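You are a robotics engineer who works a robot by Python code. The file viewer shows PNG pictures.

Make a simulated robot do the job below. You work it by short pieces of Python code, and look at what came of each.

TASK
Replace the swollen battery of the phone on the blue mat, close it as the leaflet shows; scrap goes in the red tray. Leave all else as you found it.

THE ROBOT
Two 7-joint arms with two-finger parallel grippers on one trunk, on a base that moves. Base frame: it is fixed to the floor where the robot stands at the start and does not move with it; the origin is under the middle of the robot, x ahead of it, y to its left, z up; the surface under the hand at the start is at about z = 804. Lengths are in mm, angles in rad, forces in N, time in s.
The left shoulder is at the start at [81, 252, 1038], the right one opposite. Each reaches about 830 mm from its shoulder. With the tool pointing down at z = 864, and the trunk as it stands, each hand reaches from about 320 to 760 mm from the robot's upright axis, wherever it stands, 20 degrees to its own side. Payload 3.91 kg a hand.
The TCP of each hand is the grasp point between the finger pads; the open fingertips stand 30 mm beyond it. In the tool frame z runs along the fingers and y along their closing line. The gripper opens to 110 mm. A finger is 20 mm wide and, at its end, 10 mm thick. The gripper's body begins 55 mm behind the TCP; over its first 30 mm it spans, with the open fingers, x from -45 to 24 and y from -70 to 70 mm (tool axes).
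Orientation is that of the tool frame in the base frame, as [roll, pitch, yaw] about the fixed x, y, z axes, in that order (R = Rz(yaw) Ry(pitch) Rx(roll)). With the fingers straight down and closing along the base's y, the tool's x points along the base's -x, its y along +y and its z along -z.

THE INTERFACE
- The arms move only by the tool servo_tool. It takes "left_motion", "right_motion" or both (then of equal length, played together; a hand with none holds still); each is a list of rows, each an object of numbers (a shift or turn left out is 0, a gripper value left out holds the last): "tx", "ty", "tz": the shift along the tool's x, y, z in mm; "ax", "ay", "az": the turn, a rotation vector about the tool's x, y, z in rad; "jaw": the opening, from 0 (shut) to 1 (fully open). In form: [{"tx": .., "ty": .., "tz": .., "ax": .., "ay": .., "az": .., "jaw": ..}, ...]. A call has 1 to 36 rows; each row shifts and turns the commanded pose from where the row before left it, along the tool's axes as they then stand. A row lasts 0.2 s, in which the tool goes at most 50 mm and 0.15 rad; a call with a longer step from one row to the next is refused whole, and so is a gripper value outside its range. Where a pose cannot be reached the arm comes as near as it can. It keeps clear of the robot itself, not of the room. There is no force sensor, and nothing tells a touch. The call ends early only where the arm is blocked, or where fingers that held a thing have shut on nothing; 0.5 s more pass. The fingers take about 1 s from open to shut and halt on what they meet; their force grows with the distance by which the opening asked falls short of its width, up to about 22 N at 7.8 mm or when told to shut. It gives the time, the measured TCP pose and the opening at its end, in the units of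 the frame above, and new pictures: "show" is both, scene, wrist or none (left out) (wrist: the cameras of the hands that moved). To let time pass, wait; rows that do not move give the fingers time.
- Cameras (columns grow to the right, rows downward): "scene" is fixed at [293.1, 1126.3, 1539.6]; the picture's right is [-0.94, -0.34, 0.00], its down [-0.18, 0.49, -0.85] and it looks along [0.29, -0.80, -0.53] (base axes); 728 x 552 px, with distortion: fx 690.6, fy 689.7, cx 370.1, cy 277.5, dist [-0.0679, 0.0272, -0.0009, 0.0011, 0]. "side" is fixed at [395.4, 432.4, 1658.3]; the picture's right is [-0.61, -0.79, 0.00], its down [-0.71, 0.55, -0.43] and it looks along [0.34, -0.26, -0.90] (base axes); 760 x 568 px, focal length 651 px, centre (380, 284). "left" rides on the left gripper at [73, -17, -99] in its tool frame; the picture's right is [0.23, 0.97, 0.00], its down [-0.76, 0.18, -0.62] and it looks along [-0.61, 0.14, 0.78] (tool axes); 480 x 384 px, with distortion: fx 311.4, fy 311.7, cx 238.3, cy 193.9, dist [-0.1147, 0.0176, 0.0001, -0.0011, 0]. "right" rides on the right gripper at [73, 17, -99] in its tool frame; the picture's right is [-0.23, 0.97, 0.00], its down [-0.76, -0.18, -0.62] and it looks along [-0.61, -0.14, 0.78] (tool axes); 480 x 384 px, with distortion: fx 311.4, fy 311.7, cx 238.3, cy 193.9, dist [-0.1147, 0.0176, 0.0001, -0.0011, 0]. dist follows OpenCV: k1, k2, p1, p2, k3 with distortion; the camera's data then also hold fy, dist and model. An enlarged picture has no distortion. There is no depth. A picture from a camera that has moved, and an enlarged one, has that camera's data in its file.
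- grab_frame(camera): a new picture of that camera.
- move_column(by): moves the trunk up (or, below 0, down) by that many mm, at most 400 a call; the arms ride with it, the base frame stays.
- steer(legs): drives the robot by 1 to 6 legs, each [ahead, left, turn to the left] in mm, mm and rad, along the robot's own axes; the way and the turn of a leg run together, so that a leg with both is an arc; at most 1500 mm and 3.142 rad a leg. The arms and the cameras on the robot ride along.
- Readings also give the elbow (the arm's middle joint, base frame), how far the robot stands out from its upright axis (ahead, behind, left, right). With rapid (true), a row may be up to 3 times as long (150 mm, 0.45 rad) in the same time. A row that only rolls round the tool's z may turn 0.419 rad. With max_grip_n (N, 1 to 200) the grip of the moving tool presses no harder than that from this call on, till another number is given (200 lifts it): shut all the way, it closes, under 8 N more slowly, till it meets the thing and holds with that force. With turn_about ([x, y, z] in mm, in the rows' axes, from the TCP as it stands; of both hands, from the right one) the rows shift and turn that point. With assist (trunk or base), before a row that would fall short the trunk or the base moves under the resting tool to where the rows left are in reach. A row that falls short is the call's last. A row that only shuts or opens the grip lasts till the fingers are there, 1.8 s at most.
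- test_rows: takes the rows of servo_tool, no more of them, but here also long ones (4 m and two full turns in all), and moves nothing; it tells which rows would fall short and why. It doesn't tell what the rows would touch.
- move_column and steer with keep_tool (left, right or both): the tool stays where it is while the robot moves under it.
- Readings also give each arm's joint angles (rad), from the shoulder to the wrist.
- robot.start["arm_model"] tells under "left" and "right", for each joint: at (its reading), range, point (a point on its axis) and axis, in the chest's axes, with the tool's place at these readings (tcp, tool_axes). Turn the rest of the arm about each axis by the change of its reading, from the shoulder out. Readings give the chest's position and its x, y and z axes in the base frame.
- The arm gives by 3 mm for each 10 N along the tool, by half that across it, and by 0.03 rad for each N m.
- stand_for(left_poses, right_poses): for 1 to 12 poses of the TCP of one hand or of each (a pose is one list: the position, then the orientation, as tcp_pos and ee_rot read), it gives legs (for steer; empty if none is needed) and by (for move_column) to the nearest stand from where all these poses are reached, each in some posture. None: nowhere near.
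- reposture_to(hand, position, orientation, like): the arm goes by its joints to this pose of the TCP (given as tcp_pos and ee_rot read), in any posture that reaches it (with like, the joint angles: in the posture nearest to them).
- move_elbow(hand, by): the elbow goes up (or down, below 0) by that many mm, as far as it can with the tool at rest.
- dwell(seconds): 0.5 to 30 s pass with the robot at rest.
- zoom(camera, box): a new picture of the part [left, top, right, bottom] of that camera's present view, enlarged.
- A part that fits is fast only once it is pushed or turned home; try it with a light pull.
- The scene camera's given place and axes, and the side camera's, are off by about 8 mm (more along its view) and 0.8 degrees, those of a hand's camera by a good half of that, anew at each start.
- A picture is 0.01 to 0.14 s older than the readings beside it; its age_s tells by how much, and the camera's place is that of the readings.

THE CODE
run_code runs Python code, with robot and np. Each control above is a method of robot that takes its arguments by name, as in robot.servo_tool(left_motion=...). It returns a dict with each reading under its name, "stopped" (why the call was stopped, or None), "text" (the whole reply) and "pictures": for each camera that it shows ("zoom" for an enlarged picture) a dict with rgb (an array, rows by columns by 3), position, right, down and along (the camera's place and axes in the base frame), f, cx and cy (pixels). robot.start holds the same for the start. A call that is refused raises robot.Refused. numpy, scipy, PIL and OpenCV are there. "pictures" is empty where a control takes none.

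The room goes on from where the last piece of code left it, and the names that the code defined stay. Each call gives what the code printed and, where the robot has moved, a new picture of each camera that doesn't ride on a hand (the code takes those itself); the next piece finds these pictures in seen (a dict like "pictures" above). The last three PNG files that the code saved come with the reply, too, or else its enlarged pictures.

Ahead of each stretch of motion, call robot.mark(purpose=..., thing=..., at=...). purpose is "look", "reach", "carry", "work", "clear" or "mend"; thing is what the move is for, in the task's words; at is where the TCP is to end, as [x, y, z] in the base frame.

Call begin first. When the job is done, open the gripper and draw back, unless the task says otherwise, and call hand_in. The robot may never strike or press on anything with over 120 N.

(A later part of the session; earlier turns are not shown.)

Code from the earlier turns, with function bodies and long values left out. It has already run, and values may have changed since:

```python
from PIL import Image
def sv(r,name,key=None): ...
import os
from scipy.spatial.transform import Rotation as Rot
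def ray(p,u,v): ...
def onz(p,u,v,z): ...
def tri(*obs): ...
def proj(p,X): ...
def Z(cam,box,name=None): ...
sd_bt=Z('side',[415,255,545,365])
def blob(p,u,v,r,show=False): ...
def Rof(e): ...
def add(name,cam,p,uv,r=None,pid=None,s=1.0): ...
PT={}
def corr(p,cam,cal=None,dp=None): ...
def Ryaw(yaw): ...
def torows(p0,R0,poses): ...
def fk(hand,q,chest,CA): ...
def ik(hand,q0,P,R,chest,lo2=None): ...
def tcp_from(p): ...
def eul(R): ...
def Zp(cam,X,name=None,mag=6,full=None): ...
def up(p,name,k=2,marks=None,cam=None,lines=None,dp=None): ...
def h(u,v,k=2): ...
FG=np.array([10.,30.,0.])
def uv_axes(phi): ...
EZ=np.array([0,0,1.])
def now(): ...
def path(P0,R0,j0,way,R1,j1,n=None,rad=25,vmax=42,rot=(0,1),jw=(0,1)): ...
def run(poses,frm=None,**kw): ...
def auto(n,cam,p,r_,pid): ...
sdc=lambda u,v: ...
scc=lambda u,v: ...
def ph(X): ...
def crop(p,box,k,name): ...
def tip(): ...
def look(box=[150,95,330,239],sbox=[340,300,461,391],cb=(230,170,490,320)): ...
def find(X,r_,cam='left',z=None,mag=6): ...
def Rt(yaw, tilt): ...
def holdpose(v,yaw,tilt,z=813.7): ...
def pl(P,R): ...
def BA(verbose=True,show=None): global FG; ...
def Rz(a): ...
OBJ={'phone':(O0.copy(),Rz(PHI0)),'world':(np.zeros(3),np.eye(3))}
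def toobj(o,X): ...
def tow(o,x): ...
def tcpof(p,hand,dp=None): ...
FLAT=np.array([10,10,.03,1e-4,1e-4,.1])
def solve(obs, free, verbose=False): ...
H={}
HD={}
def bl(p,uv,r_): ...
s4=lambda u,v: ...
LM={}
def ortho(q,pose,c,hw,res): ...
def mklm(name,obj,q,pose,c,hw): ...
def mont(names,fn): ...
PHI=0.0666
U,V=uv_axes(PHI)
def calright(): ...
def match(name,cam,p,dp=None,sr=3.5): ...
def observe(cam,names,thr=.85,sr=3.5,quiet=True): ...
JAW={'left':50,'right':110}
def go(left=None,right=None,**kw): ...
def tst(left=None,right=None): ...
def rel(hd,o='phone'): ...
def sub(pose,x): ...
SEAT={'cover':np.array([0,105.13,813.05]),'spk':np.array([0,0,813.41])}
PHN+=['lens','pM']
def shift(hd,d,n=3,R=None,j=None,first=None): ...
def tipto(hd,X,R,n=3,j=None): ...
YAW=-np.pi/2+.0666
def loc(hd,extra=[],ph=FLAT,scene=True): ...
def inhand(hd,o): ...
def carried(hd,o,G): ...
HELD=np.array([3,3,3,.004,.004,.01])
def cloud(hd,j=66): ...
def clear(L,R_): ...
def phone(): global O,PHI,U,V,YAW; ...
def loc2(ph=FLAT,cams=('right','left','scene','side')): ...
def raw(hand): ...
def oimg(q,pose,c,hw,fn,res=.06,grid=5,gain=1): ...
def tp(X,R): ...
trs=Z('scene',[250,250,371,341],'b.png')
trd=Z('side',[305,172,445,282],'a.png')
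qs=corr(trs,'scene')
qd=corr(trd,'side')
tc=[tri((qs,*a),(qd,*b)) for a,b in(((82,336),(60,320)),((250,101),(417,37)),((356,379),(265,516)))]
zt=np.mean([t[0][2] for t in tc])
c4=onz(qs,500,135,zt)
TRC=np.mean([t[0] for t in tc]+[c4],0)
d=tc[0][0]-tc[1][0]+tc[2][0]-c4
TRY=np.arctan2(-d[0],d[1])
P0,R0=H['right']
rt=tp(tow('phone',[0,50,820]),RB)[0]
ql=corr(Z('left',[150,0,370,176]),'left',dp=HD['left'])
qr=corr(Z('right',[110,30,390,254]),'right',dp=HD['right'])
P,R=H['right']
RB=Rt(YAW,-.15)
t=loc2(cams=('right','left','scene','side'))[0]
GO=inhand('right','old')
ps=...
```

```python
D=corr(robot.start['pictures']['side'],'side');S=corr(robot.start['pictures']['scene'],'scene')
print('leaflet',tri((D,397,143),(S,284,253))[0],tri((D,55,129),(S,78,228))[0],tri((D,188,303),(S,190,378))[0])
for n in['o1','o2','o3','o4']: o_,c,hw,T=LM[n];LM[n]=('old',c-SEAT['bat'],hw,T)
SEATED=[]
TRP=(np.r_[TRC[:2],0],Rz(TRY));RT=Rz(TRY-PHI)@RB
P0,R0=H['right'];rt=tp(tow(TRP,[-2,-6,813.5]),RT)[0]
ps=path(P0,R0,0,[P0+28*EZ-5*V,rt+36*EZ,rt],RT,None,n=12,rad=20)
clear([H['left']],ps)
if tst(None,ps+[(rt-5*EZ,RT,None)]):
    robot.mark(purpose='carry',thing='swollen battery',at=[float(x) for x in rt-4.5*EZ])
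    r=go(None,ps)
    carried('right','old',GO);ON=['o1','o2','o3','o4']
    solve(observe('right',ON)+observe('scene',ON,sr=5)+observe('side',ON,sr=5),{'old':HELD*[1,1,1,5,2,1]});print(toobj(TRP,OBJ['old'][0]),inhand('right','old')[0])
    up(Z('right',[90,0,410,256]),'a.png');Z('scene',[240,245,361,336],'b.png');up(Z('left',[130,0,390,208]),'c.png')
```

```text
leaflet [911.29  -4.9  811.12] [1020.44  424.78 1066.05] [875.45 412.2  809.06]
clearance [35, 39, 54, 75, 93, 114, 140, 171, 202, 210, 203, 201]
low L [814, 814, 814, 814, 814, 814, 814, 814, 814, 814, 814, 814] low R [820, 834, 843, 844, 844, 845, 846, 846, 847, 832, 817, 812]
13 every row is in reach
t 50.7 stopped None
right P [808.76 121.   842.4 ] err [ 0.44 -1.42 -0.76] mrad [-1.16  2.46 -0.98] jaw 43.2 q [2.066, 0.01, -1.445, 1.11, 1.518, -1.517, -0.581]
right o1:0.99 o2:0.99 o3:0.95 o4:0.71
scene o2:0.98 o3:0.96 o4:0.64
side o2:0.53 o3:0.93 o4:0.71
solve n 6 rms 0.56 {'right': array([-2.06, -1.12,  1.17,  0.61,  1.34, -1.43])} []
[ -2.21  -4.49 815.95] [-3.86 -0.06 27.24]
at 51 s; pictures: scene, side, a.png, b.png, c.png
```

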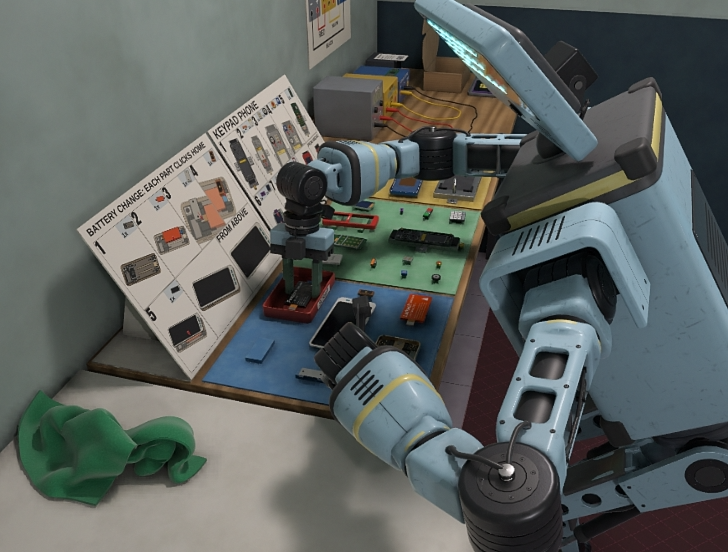

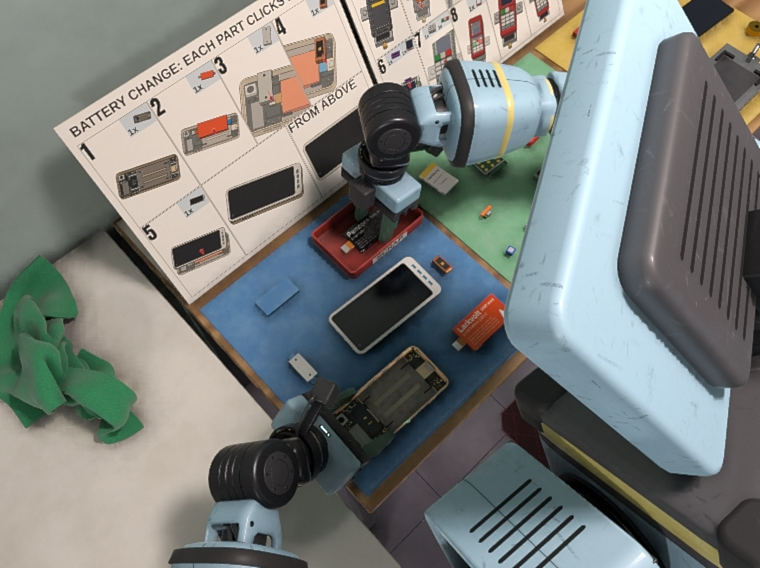

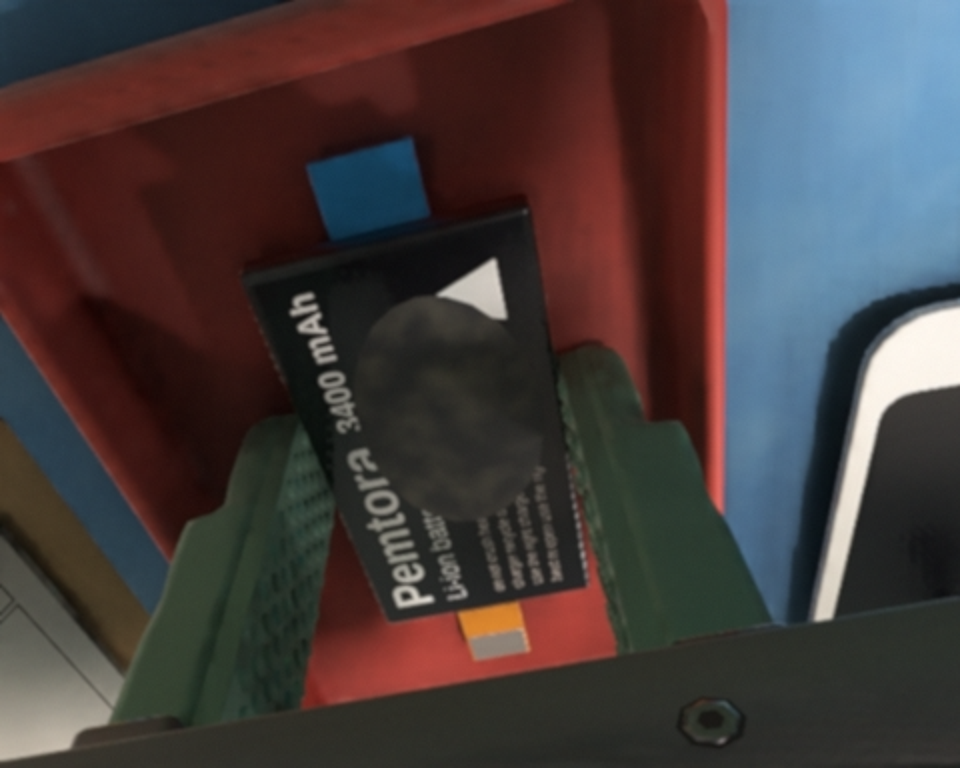

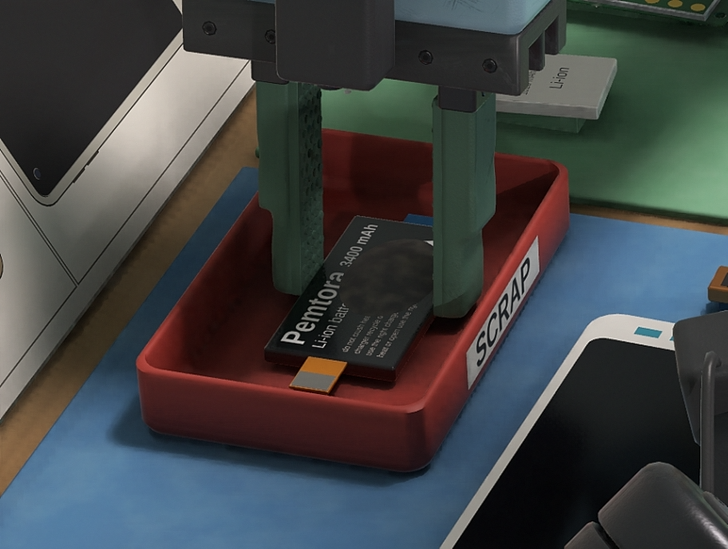

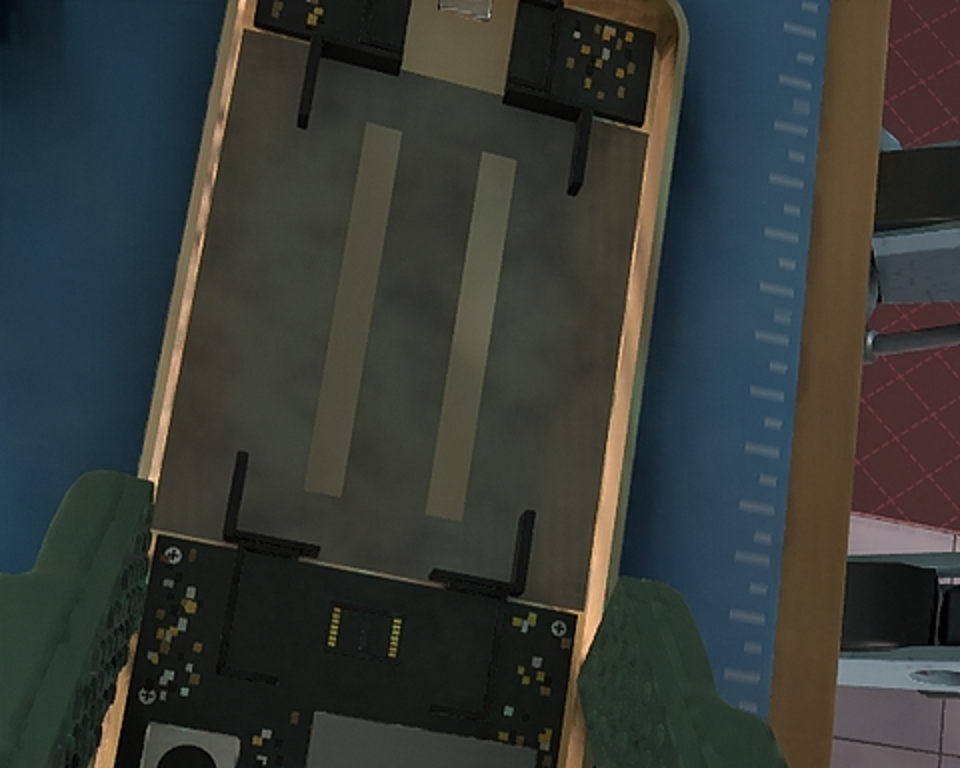

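```python
ps=shift('right',[1.5,0,-4.3],3)
r=go(None,ps+[(ps[-1][0],ps[-1][1],50)])
OBJ['old']=(OBJ['old'][0]+[1.5,0,-4.3],OBJ['old'][1])
solve(observe('right',ON)+observe('scene',ON,sr=5)+observe('side',ON,sr=5),{'old':HELD*[1,1,1,5,2,1]});print(toobj(TRP,OBJ['old'][0]),inhand('right','old')[0])
nb=np.mean([PT['b%d'%i] for i in(1,2,3,4)],0);NB0=(nb,Rz(.088));OBJ['new']=NB0;q=corr(sd_bt,'side')
NL={'n1':([-10.5,-29.5,0],[6.5,6.5]),'n2':([14,-30,0],[4,7]),'n3':([11,30,0],[8,6.5]),'n4':([-9.5,30,0],[8,6.5]),'n5':([10,0,0],[8,7])}
for n,(c,hw) in NL.items(): mklm(n,'new',q,NB0,c,hw)
NN=list(NL)
oimg(q,NB0,[0,0,0],[30,60],'a.png',res=.12);Z('scene',[240,245,361,336],'b.png')
loc2(cams=('left','scene','side'));l7a=Z('left',[190,0,310,96]);l7b=Z('left',[175,95,295,191]);dp7=HD['left'];PH7=OBJ['phone'];sd7=Z('side',[330,345,457,440])
im1=oimg(corr(l7a,'left',dp=dp7),PH7,[0,15,809.7],[30,12],'x1.png',gain=2.5);im2=oimg(corr(l7b,'left',dp=dp7),PH7,[0,98,809.7],[30,20],'x2.png',gain=2.5)
Image.fromarray(np.vstack([np.array(Image.open('x1.png')),np.array(Image.open('x2.png'))])).save('c.png');os.remove('x1.png');os.remove('x2.png')
```

```text
t 51.8 stopped None
right P [809.14 120.43 840.44] err [-0.68 -0.09  2.43] mrad [ 1.96 -3.04  2.23] jaw 50.2 q [2.063, 0.014, -1.447, 1.114, 1.513, -1.513, -0.583]
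right o4:0.52
scene o1:0.98 o2:0.98 o3:0.96 o4:0.66
side o2:0.53 o3:0.93 o4:0.73
solve n 4 rms 0.35 {} []
[  0.9   -5.28 814.  ] [-3.19 -2.28 27.23]
left pA:0.93 pB:0.94 pA2:0.91 pB2:0.95 pA3:0.79 sA:0.96 sA2:0.93 lens:0.99 pM:0.92
scene pA:0.02 pB2:0.34 pA3:0.04 sB:0.89 sB2:0.81 sA:0.93 sA2:0.91 lens:0.52
side pA:0.68 pB:0.93 pA2:0.50 pB2:0.95 sB:0.87 sB2:0.83 sA:0.94 sA2:0.92 lens:0.86 pM:0.90
solve n 18 rms 0.51 {'left': array([ 0.41, -0.07, -0.6 , -0.46, -0.55, -3.11])} []
phone [585.29 208.8    0.  ] 0.06019690260415957
left tip in phone [  0.1  100.92 821.63] rot mrad [-786.83   -1.96   -4.97]
at 52 s; pictures: scene, side, a.png, b.png, c.png
```

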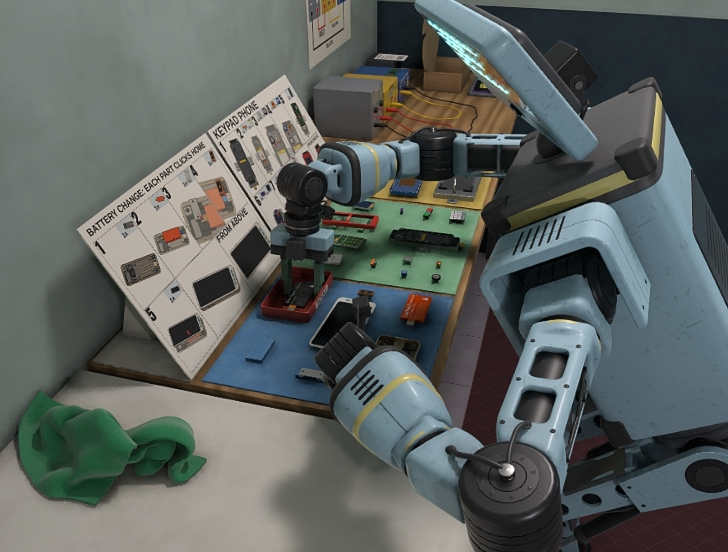

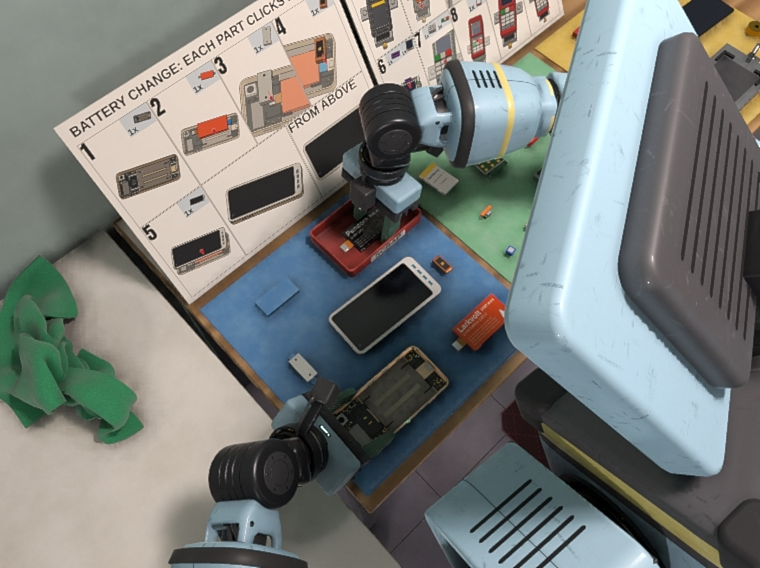

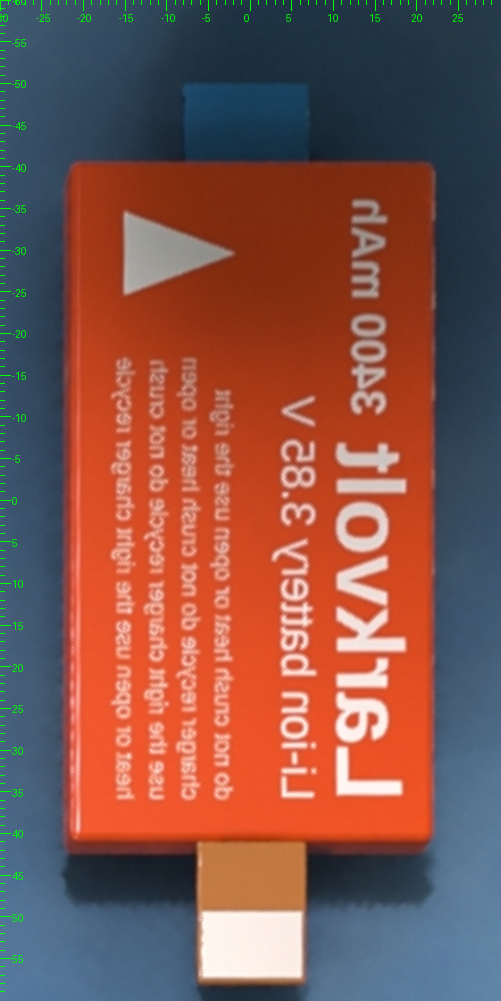

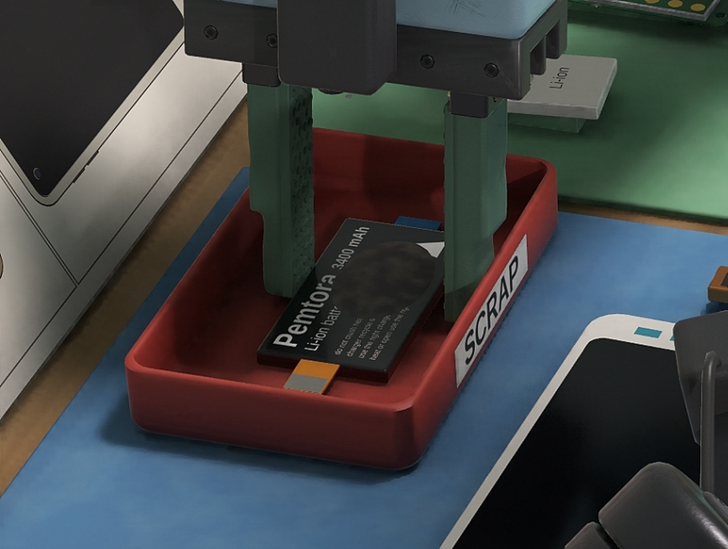

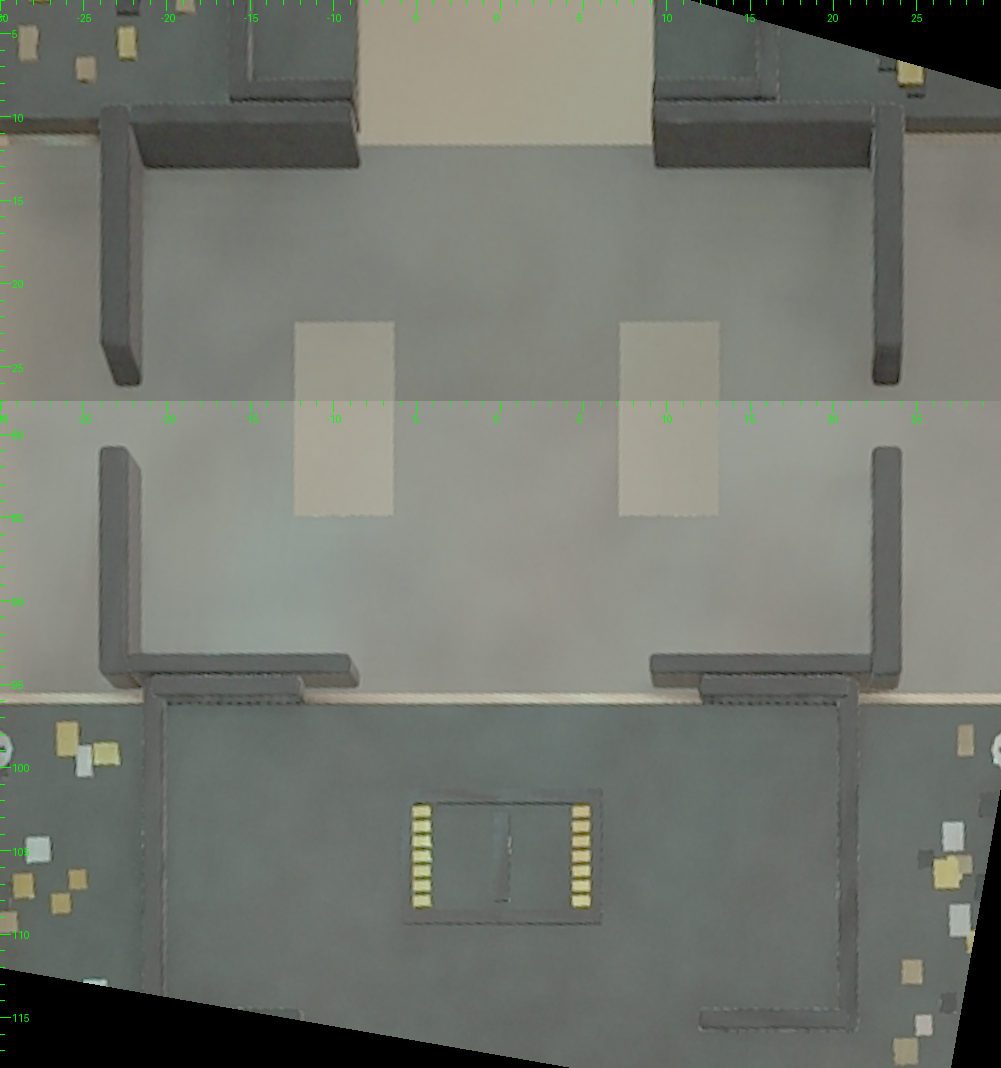

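```python
SEAT['bat']=np.array([0,51.75,811.5])
qa=corr(l7a,'left',dp=dp7);qb=corr(l7b,'left',dp=dp7)
RN=Rz(.088-PHI)@Rt(YAW,-.15)
P0,R0=H['right'];rt=tp(tow('new',[0,-3,7]),RN)[0]+2*EZ
ps=path(P0,R0,50,[P0+42*EZ,rt+20*EZ,rt],RN,54,n=11,rad=18,jw=(.2,.7))
clear([H['left']],ps)
if tst(None,ps):
    robot.mark(purpose='reach',thing='new battery',at=[float(x) for x in rt-12.5*EZ])
    r=go(None,ps)
    solve(observe('right',NN,thr=.75)+observe('scene',NN,thr=.75)+observe('side',NN,thr=.75),{'new':FLAT});rel('right','new');print(OBJ['new'][0]-nb)
    r8a=Z('right',[170,30,310,142]);r8b=Z('right',[200,130,310,218]);dp8=HD['right'];NB8=OBJ['new']
    oimg(corr(r8a,'right',dp=dp8),NB8,[0,-32,0],[28,20],'a.png',gain=1.5);oimg(corr(r8b,'right',dp=dp8),NB8,[0,38,0],[28,22],'b.png',gain=1.5)
    up(Z('right',[110,30,390,254]),'c.png')
```

```text
clearance [204, 211, 214, 200, 192, 191, 192, 193, 193, 193, 192]
low L [814, 814, 814, 814, 814, 814, 814, 814, 814, 814, 814] low R [814, 830, 850, 849, 849, 848, 847, 846, 844, 830, 825]
11 every row is in reach
t 55.1 stopped None
right P [589.04  94.36 856.41] err [ 1.76  0.94 -0.21] mrad [-1.33 -0.59  1.  ] jaw 54.3 q [2.065, 0.23, -1.475, 2.072, 1.501, -1.532, 0.164]
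right n1:0.96 n2:0.93 n3:0.98 n4:0.91 n5:0.96
scene n1:0.96 n2:0.94 n3:0.96 n4:0.90 n5:0.96
side n1:0.71 n2:0.24 n3:0.99 n4:0.97 n5:0.98
solve n 13 rms 0.37 {'right': array([-2.56, -0.7 ,  1.32,  0.48,  1.38, -0.72])} []
right tip in new [ 0.71 -2.2   8.82] rot mrad [149.22   0.73  -1.67]
[ 0.07 -0.02  0.  ]
at 55 s; pictures: scene, side, a.png, b.png, c.png
```

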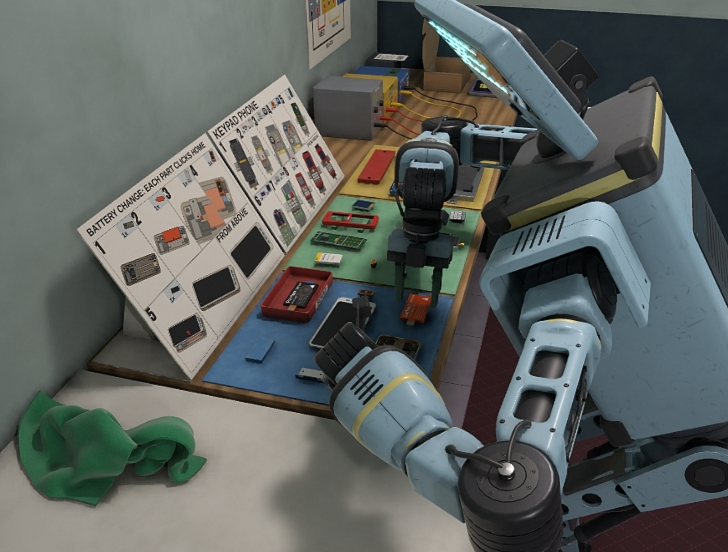

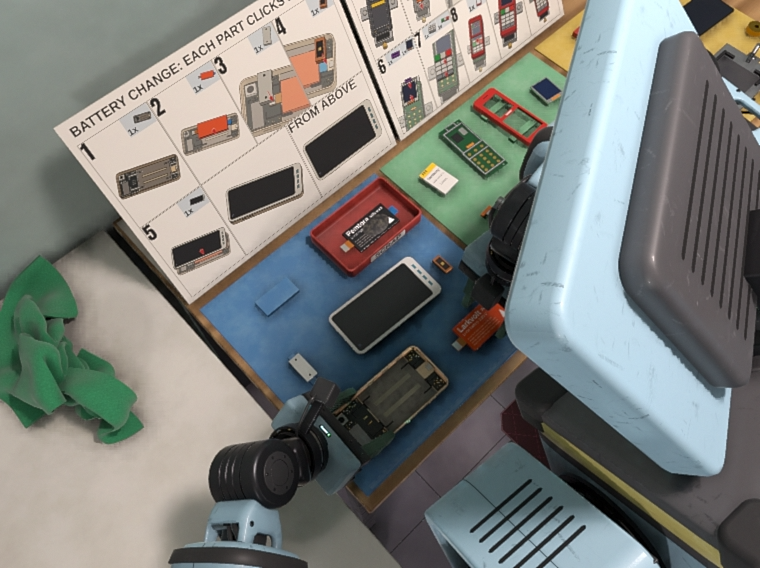

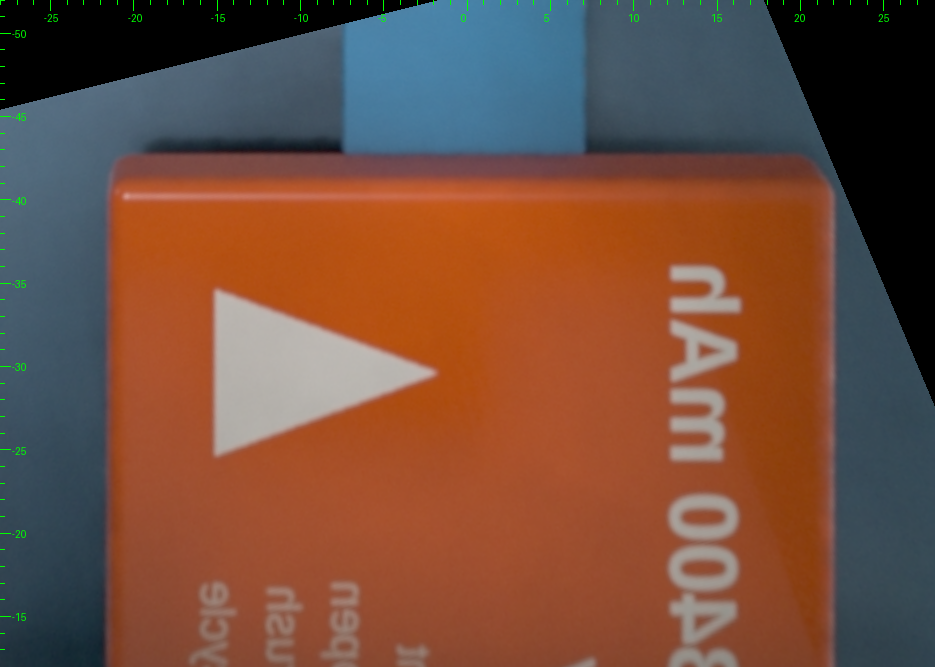

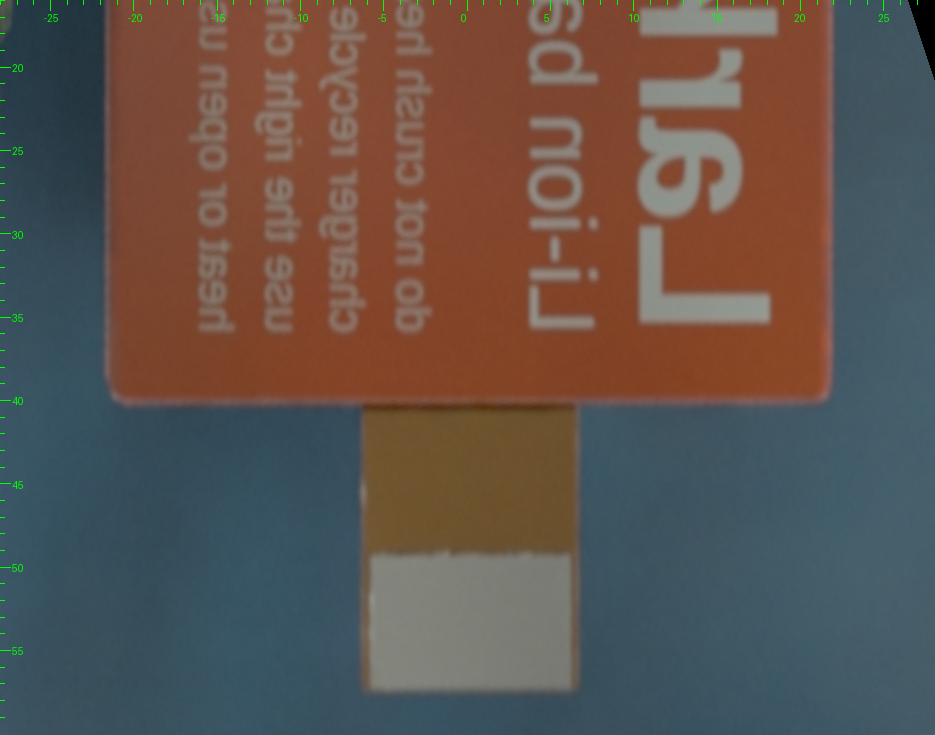

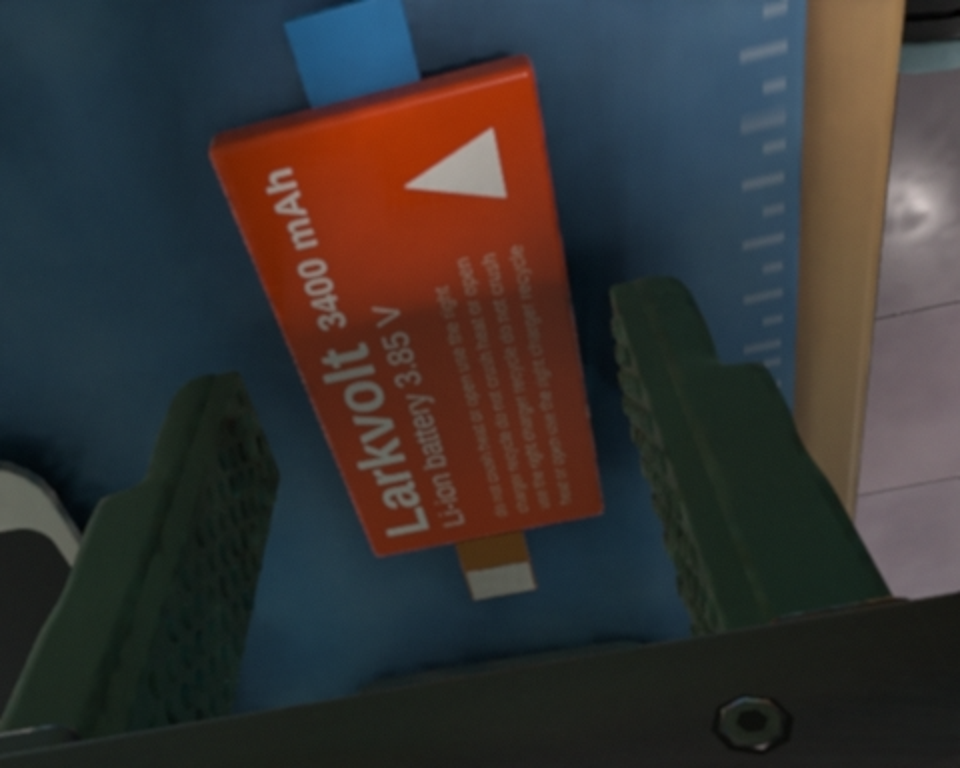

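```python
SEAT['new']=np.array([-.23,51.78,811.5])
for n in NN: mklm(n,'new',corr(r8a if NL[n][0][1]<-1 else r8b if NL[n][0][1]>1 else Z('right',[180,100,290,188]),'right',dp=dp8),NB8,*NL[n])
r=go(None,tipto('right',tow('new',[.3,-2.2,-2.9]),RN,4))
solve(observe('right',NN,thr=.75)+observe('scene',NN,thr=.8)+observe('side',NN,thr=.8),{'new':FLAT});t=rel('right','new')
if abs(t[0]-.23)<1.3 and -3.5<t[2]<-2.4:
    r=go(None,[(*H['right'],0)],max_grip_n=200)
    solve(observe('right',NN,thr=.75)+observe('scene',NN,thr=.8)+observe('side',NN,thr=.8),{'new':HELD*[1,1,1,2,2,1]});t=rel('right','new');GN=inhand('right','new');print(GN[0],OBJ['new'][0],Rot.from_matrix(OBJ['new'][1]).as_rotvec()*1000)
up(Z('right',[110,30,390,254]),'a.png');Zp('scene',nb,'b.png')
```

```text
t 56.2 stopped None
right P [588.    96.87 845.14] err [0.42 2.64 0.41] mrad [-1.25 -2.44  0.94] jaw 54.3 q [2.046, 0.227, -1.496, 2.066, 1.473, -1.52, 0.164]
right n1:0.99 n2:0.99 n3:0.99 n4:0.96 n5:0.98
scene n1:0.99 n2:0.95 n3:0.97 n4:0.91 n5:0.96
side n3:0.99 n4:0.97 n5:0.98
solve n 13 rms 0.28 {'right': array([-1.85, -1.08,  0.93,  0.51,  1.5 , -0.72])} []
right tip in new [ 0.62 -0.06 -2.84] rot mrad [149.18  -0.95  -1.01]
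t 57.2 stopped None
right P [588.13  97.02 845.4 ] err [0.44 0.59 0.6 ] mrad [ 0.06 -3.03  0.81] jaw 43.1 q [2.046, 0.227, -1.496, 2.066, 1.471, -1.52, 0.164]
right n1:0.99 n2:0.98 n3:0.99 n4:0.96 n5:0.95
scene n1:0.91 n2:0.95 n3:0.97 n4:0.92 n5:0.95
side n3:0.99 n4:0.97 n5:0.96
solve n 13 rms 0.30 {'right': array([-1.73, -0.98,  0.89,  0.29,  1.43, -0.31])} []
right tip in new [ 0.27  0.07 -2.82] rot mrad [150.86  -0.84  -1.03]
[-0.35  0.27 27.2 ] [587.31 101.02 818.16] [-1.4  -1.79 89.8 ]
at 57 s; pictures: scene, side, a.png, b.png
```

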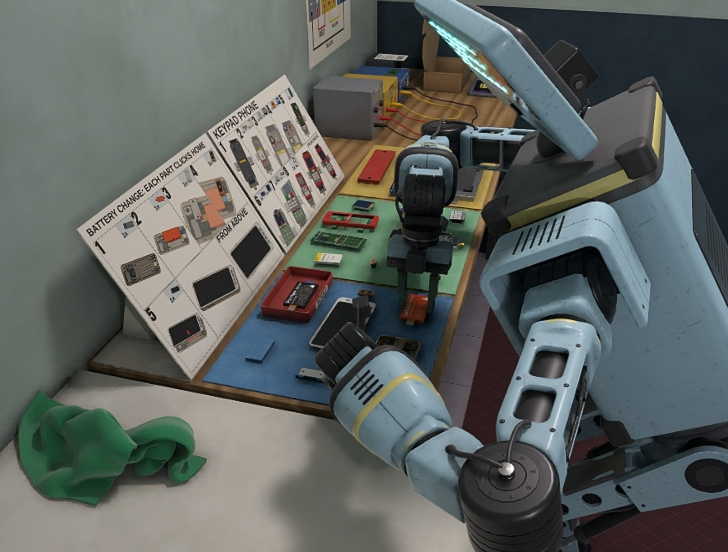

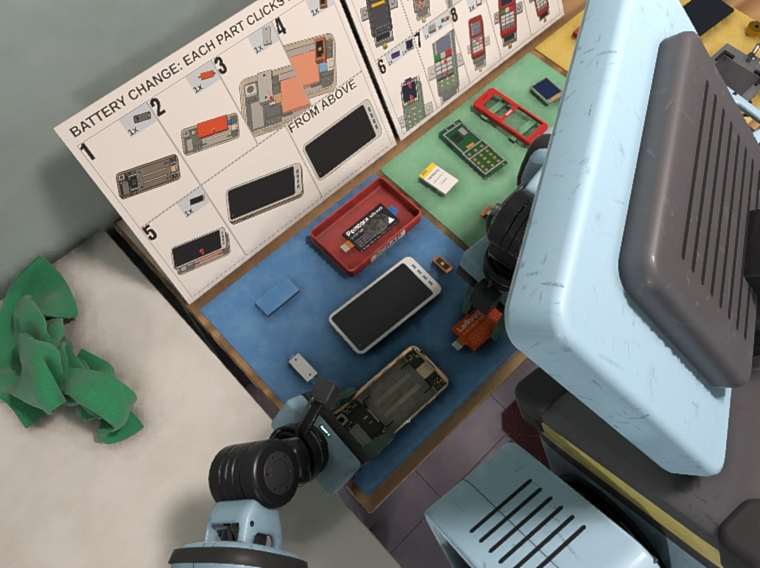

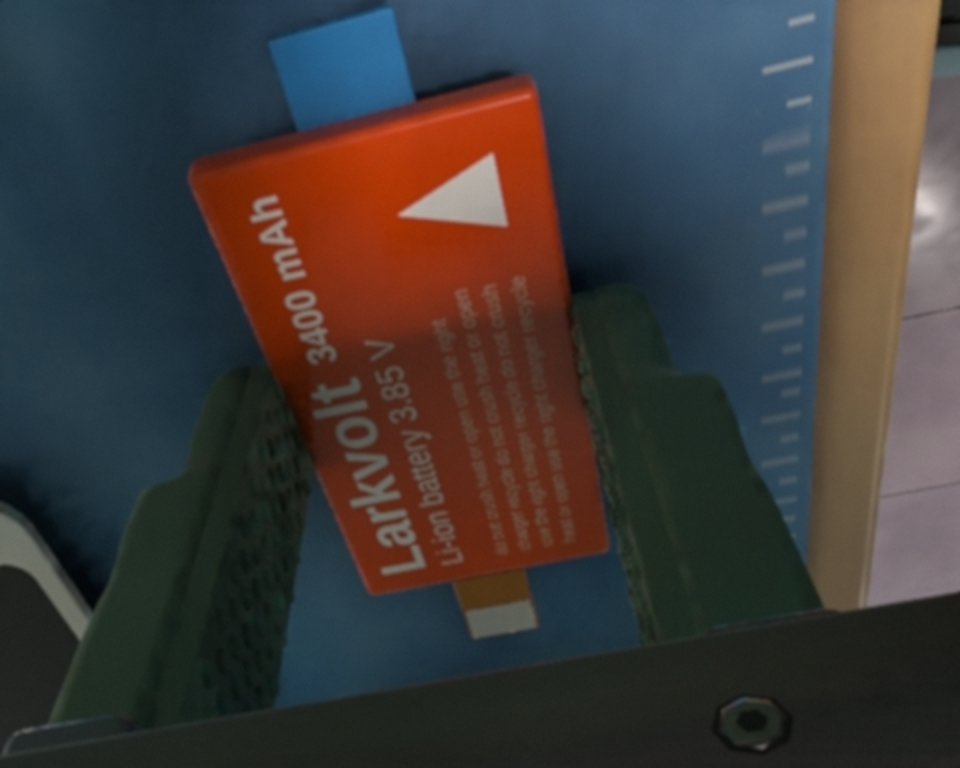

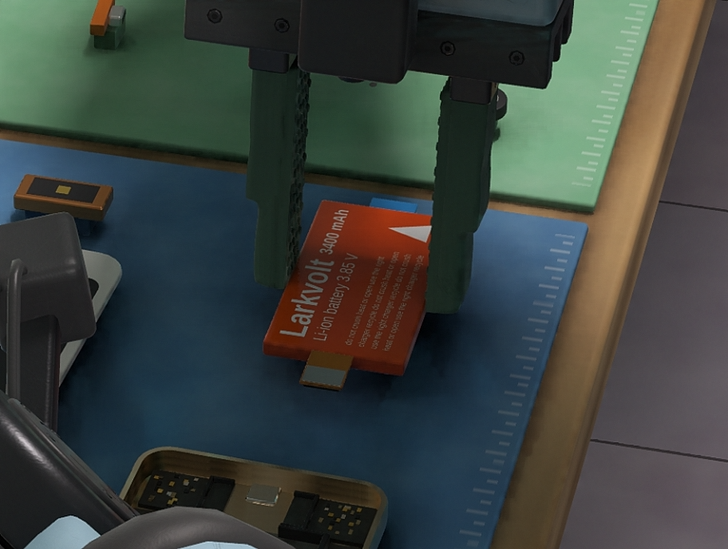

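```python
def handfor(G,pose): R=pose[1]@G[1].T;return pose[0]-R@G[0],R
def seatpose(o,dz=0,d=(0,0)): return sub(OBJ['phone'],SEAT[o]+[d[0],d[1],dz])
def seaterr(o):
    e=toobj('phone',OBJ[o][0])-SEAT[o];a=Rot.from_matrix(OBJ['phone'][1].T@OBJ[o][1]).as_rotvec()*1000;print('>>',o,'off seat',e,'mrad',a);return e,a
def locpart(o,names,cams,ph=FLAT,pr=HELD*[1,1,1,3,2,1]):
    solve(sum([observe(c,PHN+SEATED+names) for c in cams],[]),{'phone':ph,o:pr});phone();return seaterr(o)
P0,R0=H['right'];rt,RR=handfor(GN,seatpose('new',8))
ps=path(P0,R0,0,[P0+14*EZ,rt+12*EZ,rt],RR,None,n=9,rad=14)
if tst(None,ps+[(rt-12*EZ,RR,None)]):
    robot.mark(purpose='carry',thing='new battery',at=[float(x) for x in rt-8*EZ])
    r=go(None,ps);carried('right','new',GN)
    locpart('new',NN,('right','left','scene','side'));print(inhand('right','new')[0])
    up(Z('left',[130,0,390,208]),'a.png');up(Z('right',[110,30,390,254]),'b.png')
```

```text
10 every row is in reach
t 59.3 stopped None
right P [581.48 256.46 847.01] err [-0.97  0.37  0.66] mrad [ 6.74  8.2  -4.68] jaw 43.1 q [2.059, -0.246, -1.511, 1.567, 1.454, -1.497, 0.173]
right pA:0.44 pB:0.96 pB2:0.97 pA3:0.25 sB:0.90 sB2:0.84 sA2:0.93 lens:0.60 pM:0.89 n1:0.98 n2:0.96 n3:0.97 n4:0.92 n5:0.89
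left pA:0.93 pB:0.96 pA2:0.93 pB2:0.95 pA3:0.82 sA:0.95 sA2:0.29 lens:0.99 pM:0.91 n1:0.99 n2:0.96 n3:0.97 n4:0.87 n5:0.91
scene pB:0.21 pA2:-0.01 pB2:0.35 pA3:0.05 sB:0.50 sB2:0.57 sA:0.44 sA2:0.29 n1:0.50 n2:0.35 n3:0.12 n5:-0.01
side pA:0.63 pB:0.94 pA2:0.42 pB2:0.95 sB:0.18 lens:0.85 pM:0.90 n2:0.25 n3:0.97 n4:0.93 n5:0.20
solve n 28 rms 0.36 {'left': array([ 0.3 , -0.08, -0.65, -0.86, -0.6 , -1.88]), 'right': array([-1.23, -1.98,  0.4 ,  0.36,  0.08, -0.79])} []
phone [585.47 208.62   0.  ] 0.06194200450108155
>> new off seat [-0.87 -0.6   7.89] mrad [ 7.27  7.64 -6.63]
[-0.31  0.28 27.13]
at 59 s; pictures: scene, side, a.png, b.png
```

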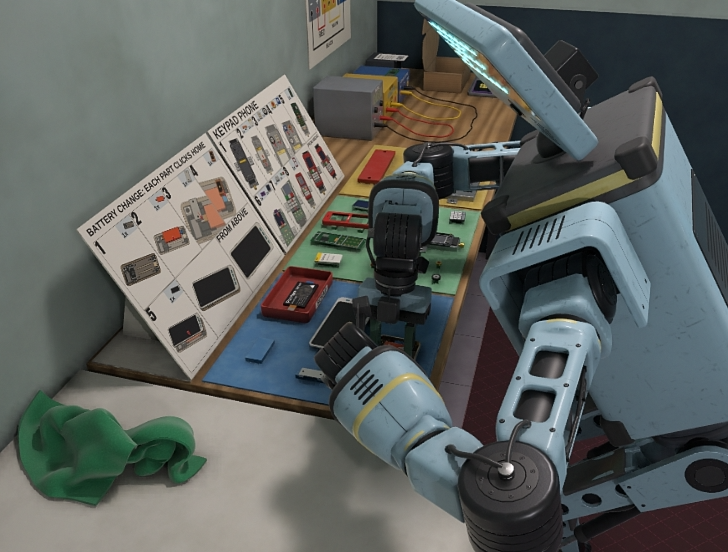

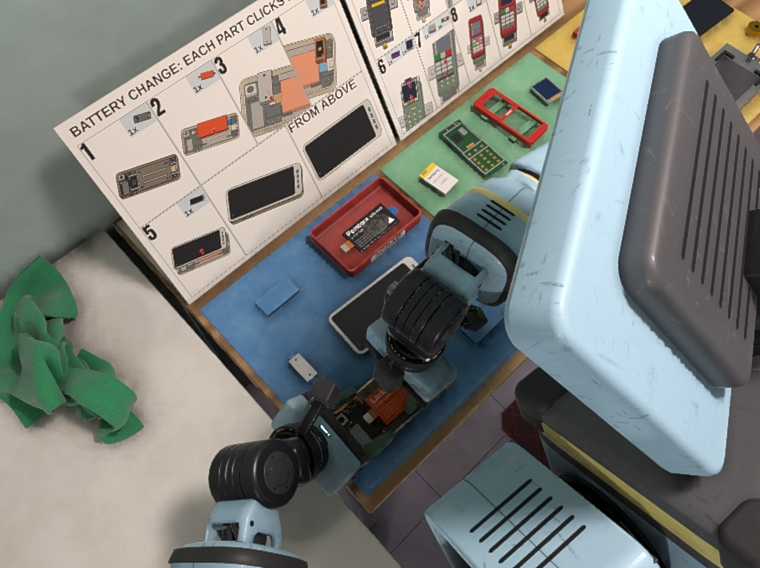

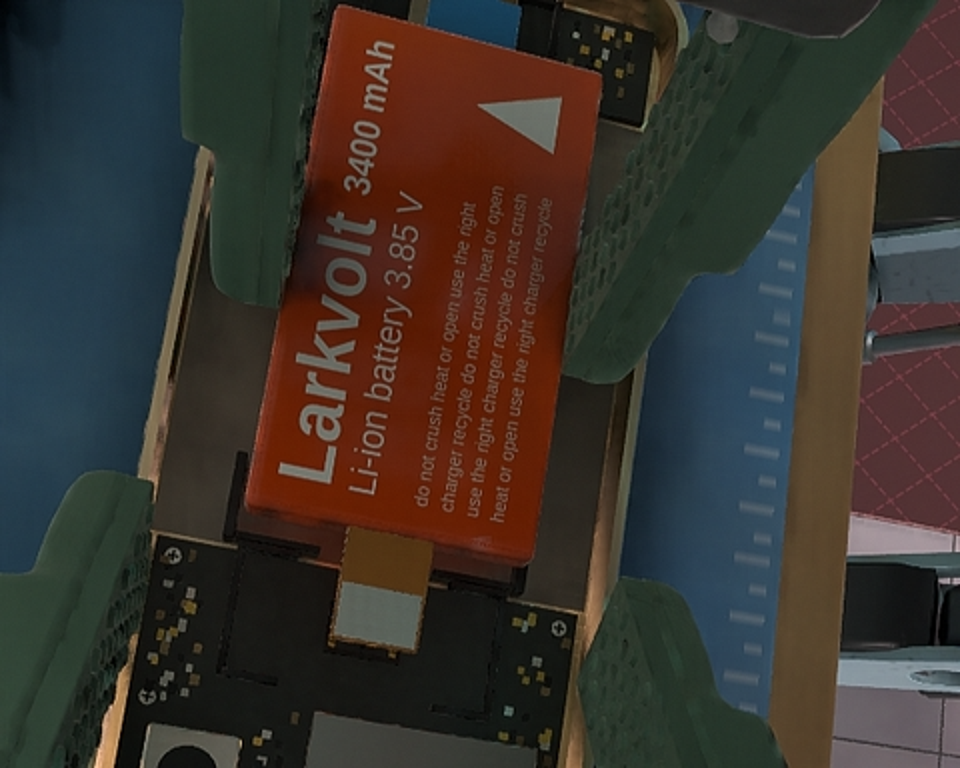

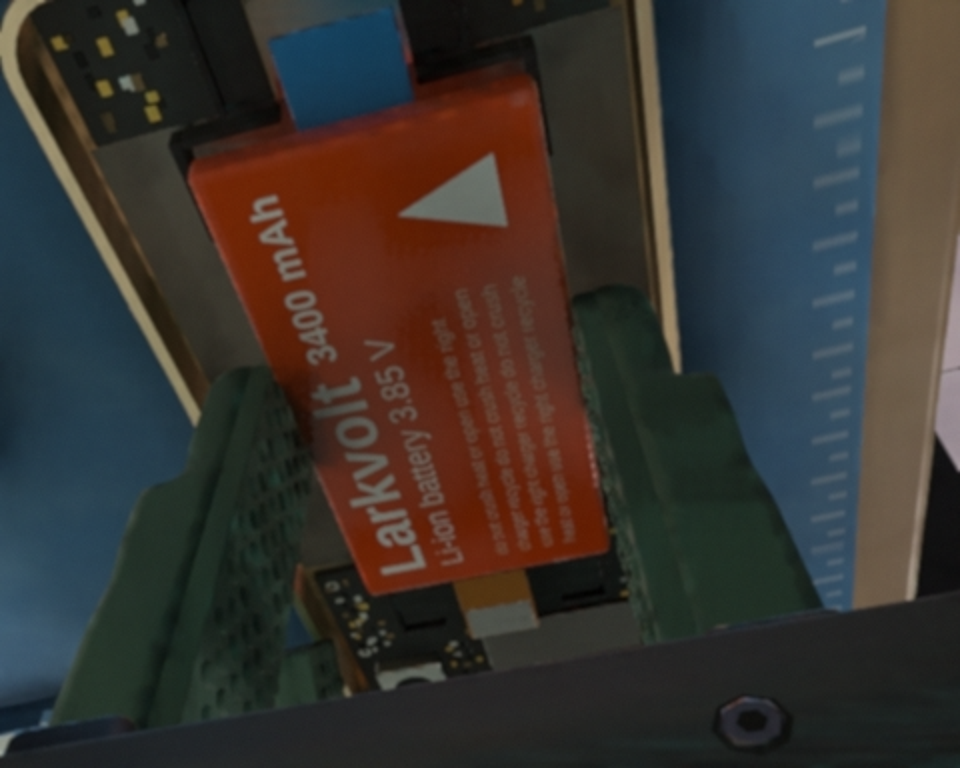

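```python
def align(hd,o,dz,n=3,d=(0,0),gain=1.):
    G=inhand(hd,o);P1,R1=handfor(G,seatpose(o,dz,d));P0,R0=H[hd]
    P1[:2]=P0[:2]+gain*(P1[:2]-P0[:2])
    ps=tipto(hd,P1+R1@[0,0,30],R1,n);r=go(**{hd:ps});OBJ[o]=seatpose(o,dz,d);return r
C4=('right','left','scene','side')
align('right','new',5.0);locpart('new',NN,C4)
```

```text
t 60.2 stopped None
right P [583.94 256.82 843.78] err [1.39 0.87 0.5 ] mrad [-3.08 -9.73  0.68] jaw 43.1 q [2.061, -0.253, -1.52, 1.557, 1.447, -1.501, 0.162]
right pB:0.88 pB2:0.97 pA3:0.24 sB:0.89 sB2:0.84 sA2:0.94 lens:0.43 pM:0.82 n1:0.98 n2:0.96 n3:0.98 n4:0.92 n5:0.90
left pA:0.92 pB:0.96 pA2:0.93 pB2:0.96 pA3:0.81 sA:0.50 sA2:0.66 lens:0.99 pM:0.91 n1:0.98 n2:0.95 n3:0.97 n4:0.88 n5:0.90
scene pA:0.03 pB:0.21 pA2:-0.01 pB2:0.35 pA3:0.01 sB:0.67 sB2:0.49 sA:0.69 sA2:0.42 n2:0.23 n3:0.12 n5:-0.01
side pA:0.62 pB:0.94 pA2:0.37 pB2:0.95 pA3:0.29 sB:0.16 sA:0.24 lens:0.85 pM:0.89 n3:0.98 n4:0.94 n5:0.19
solve n 26 rms 0.35 {'left': array([ 0.34, -0.09, -0.67, -0.83, -0.43, -2.24]), 'right': array([-1.43, -1.47,  1.13,  1.38,  1.53,  0.49])} []
phone [585.49 208.6    0.  ] 0.06208498068604437
>> new off seat [ 1.58 -0.02  5.47] mrad [-2.63 -5.46  0.92]
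at 60 s; pictures: scene, side, 612_zoom.png, 614_zoom.png, 615_zoom.png
```

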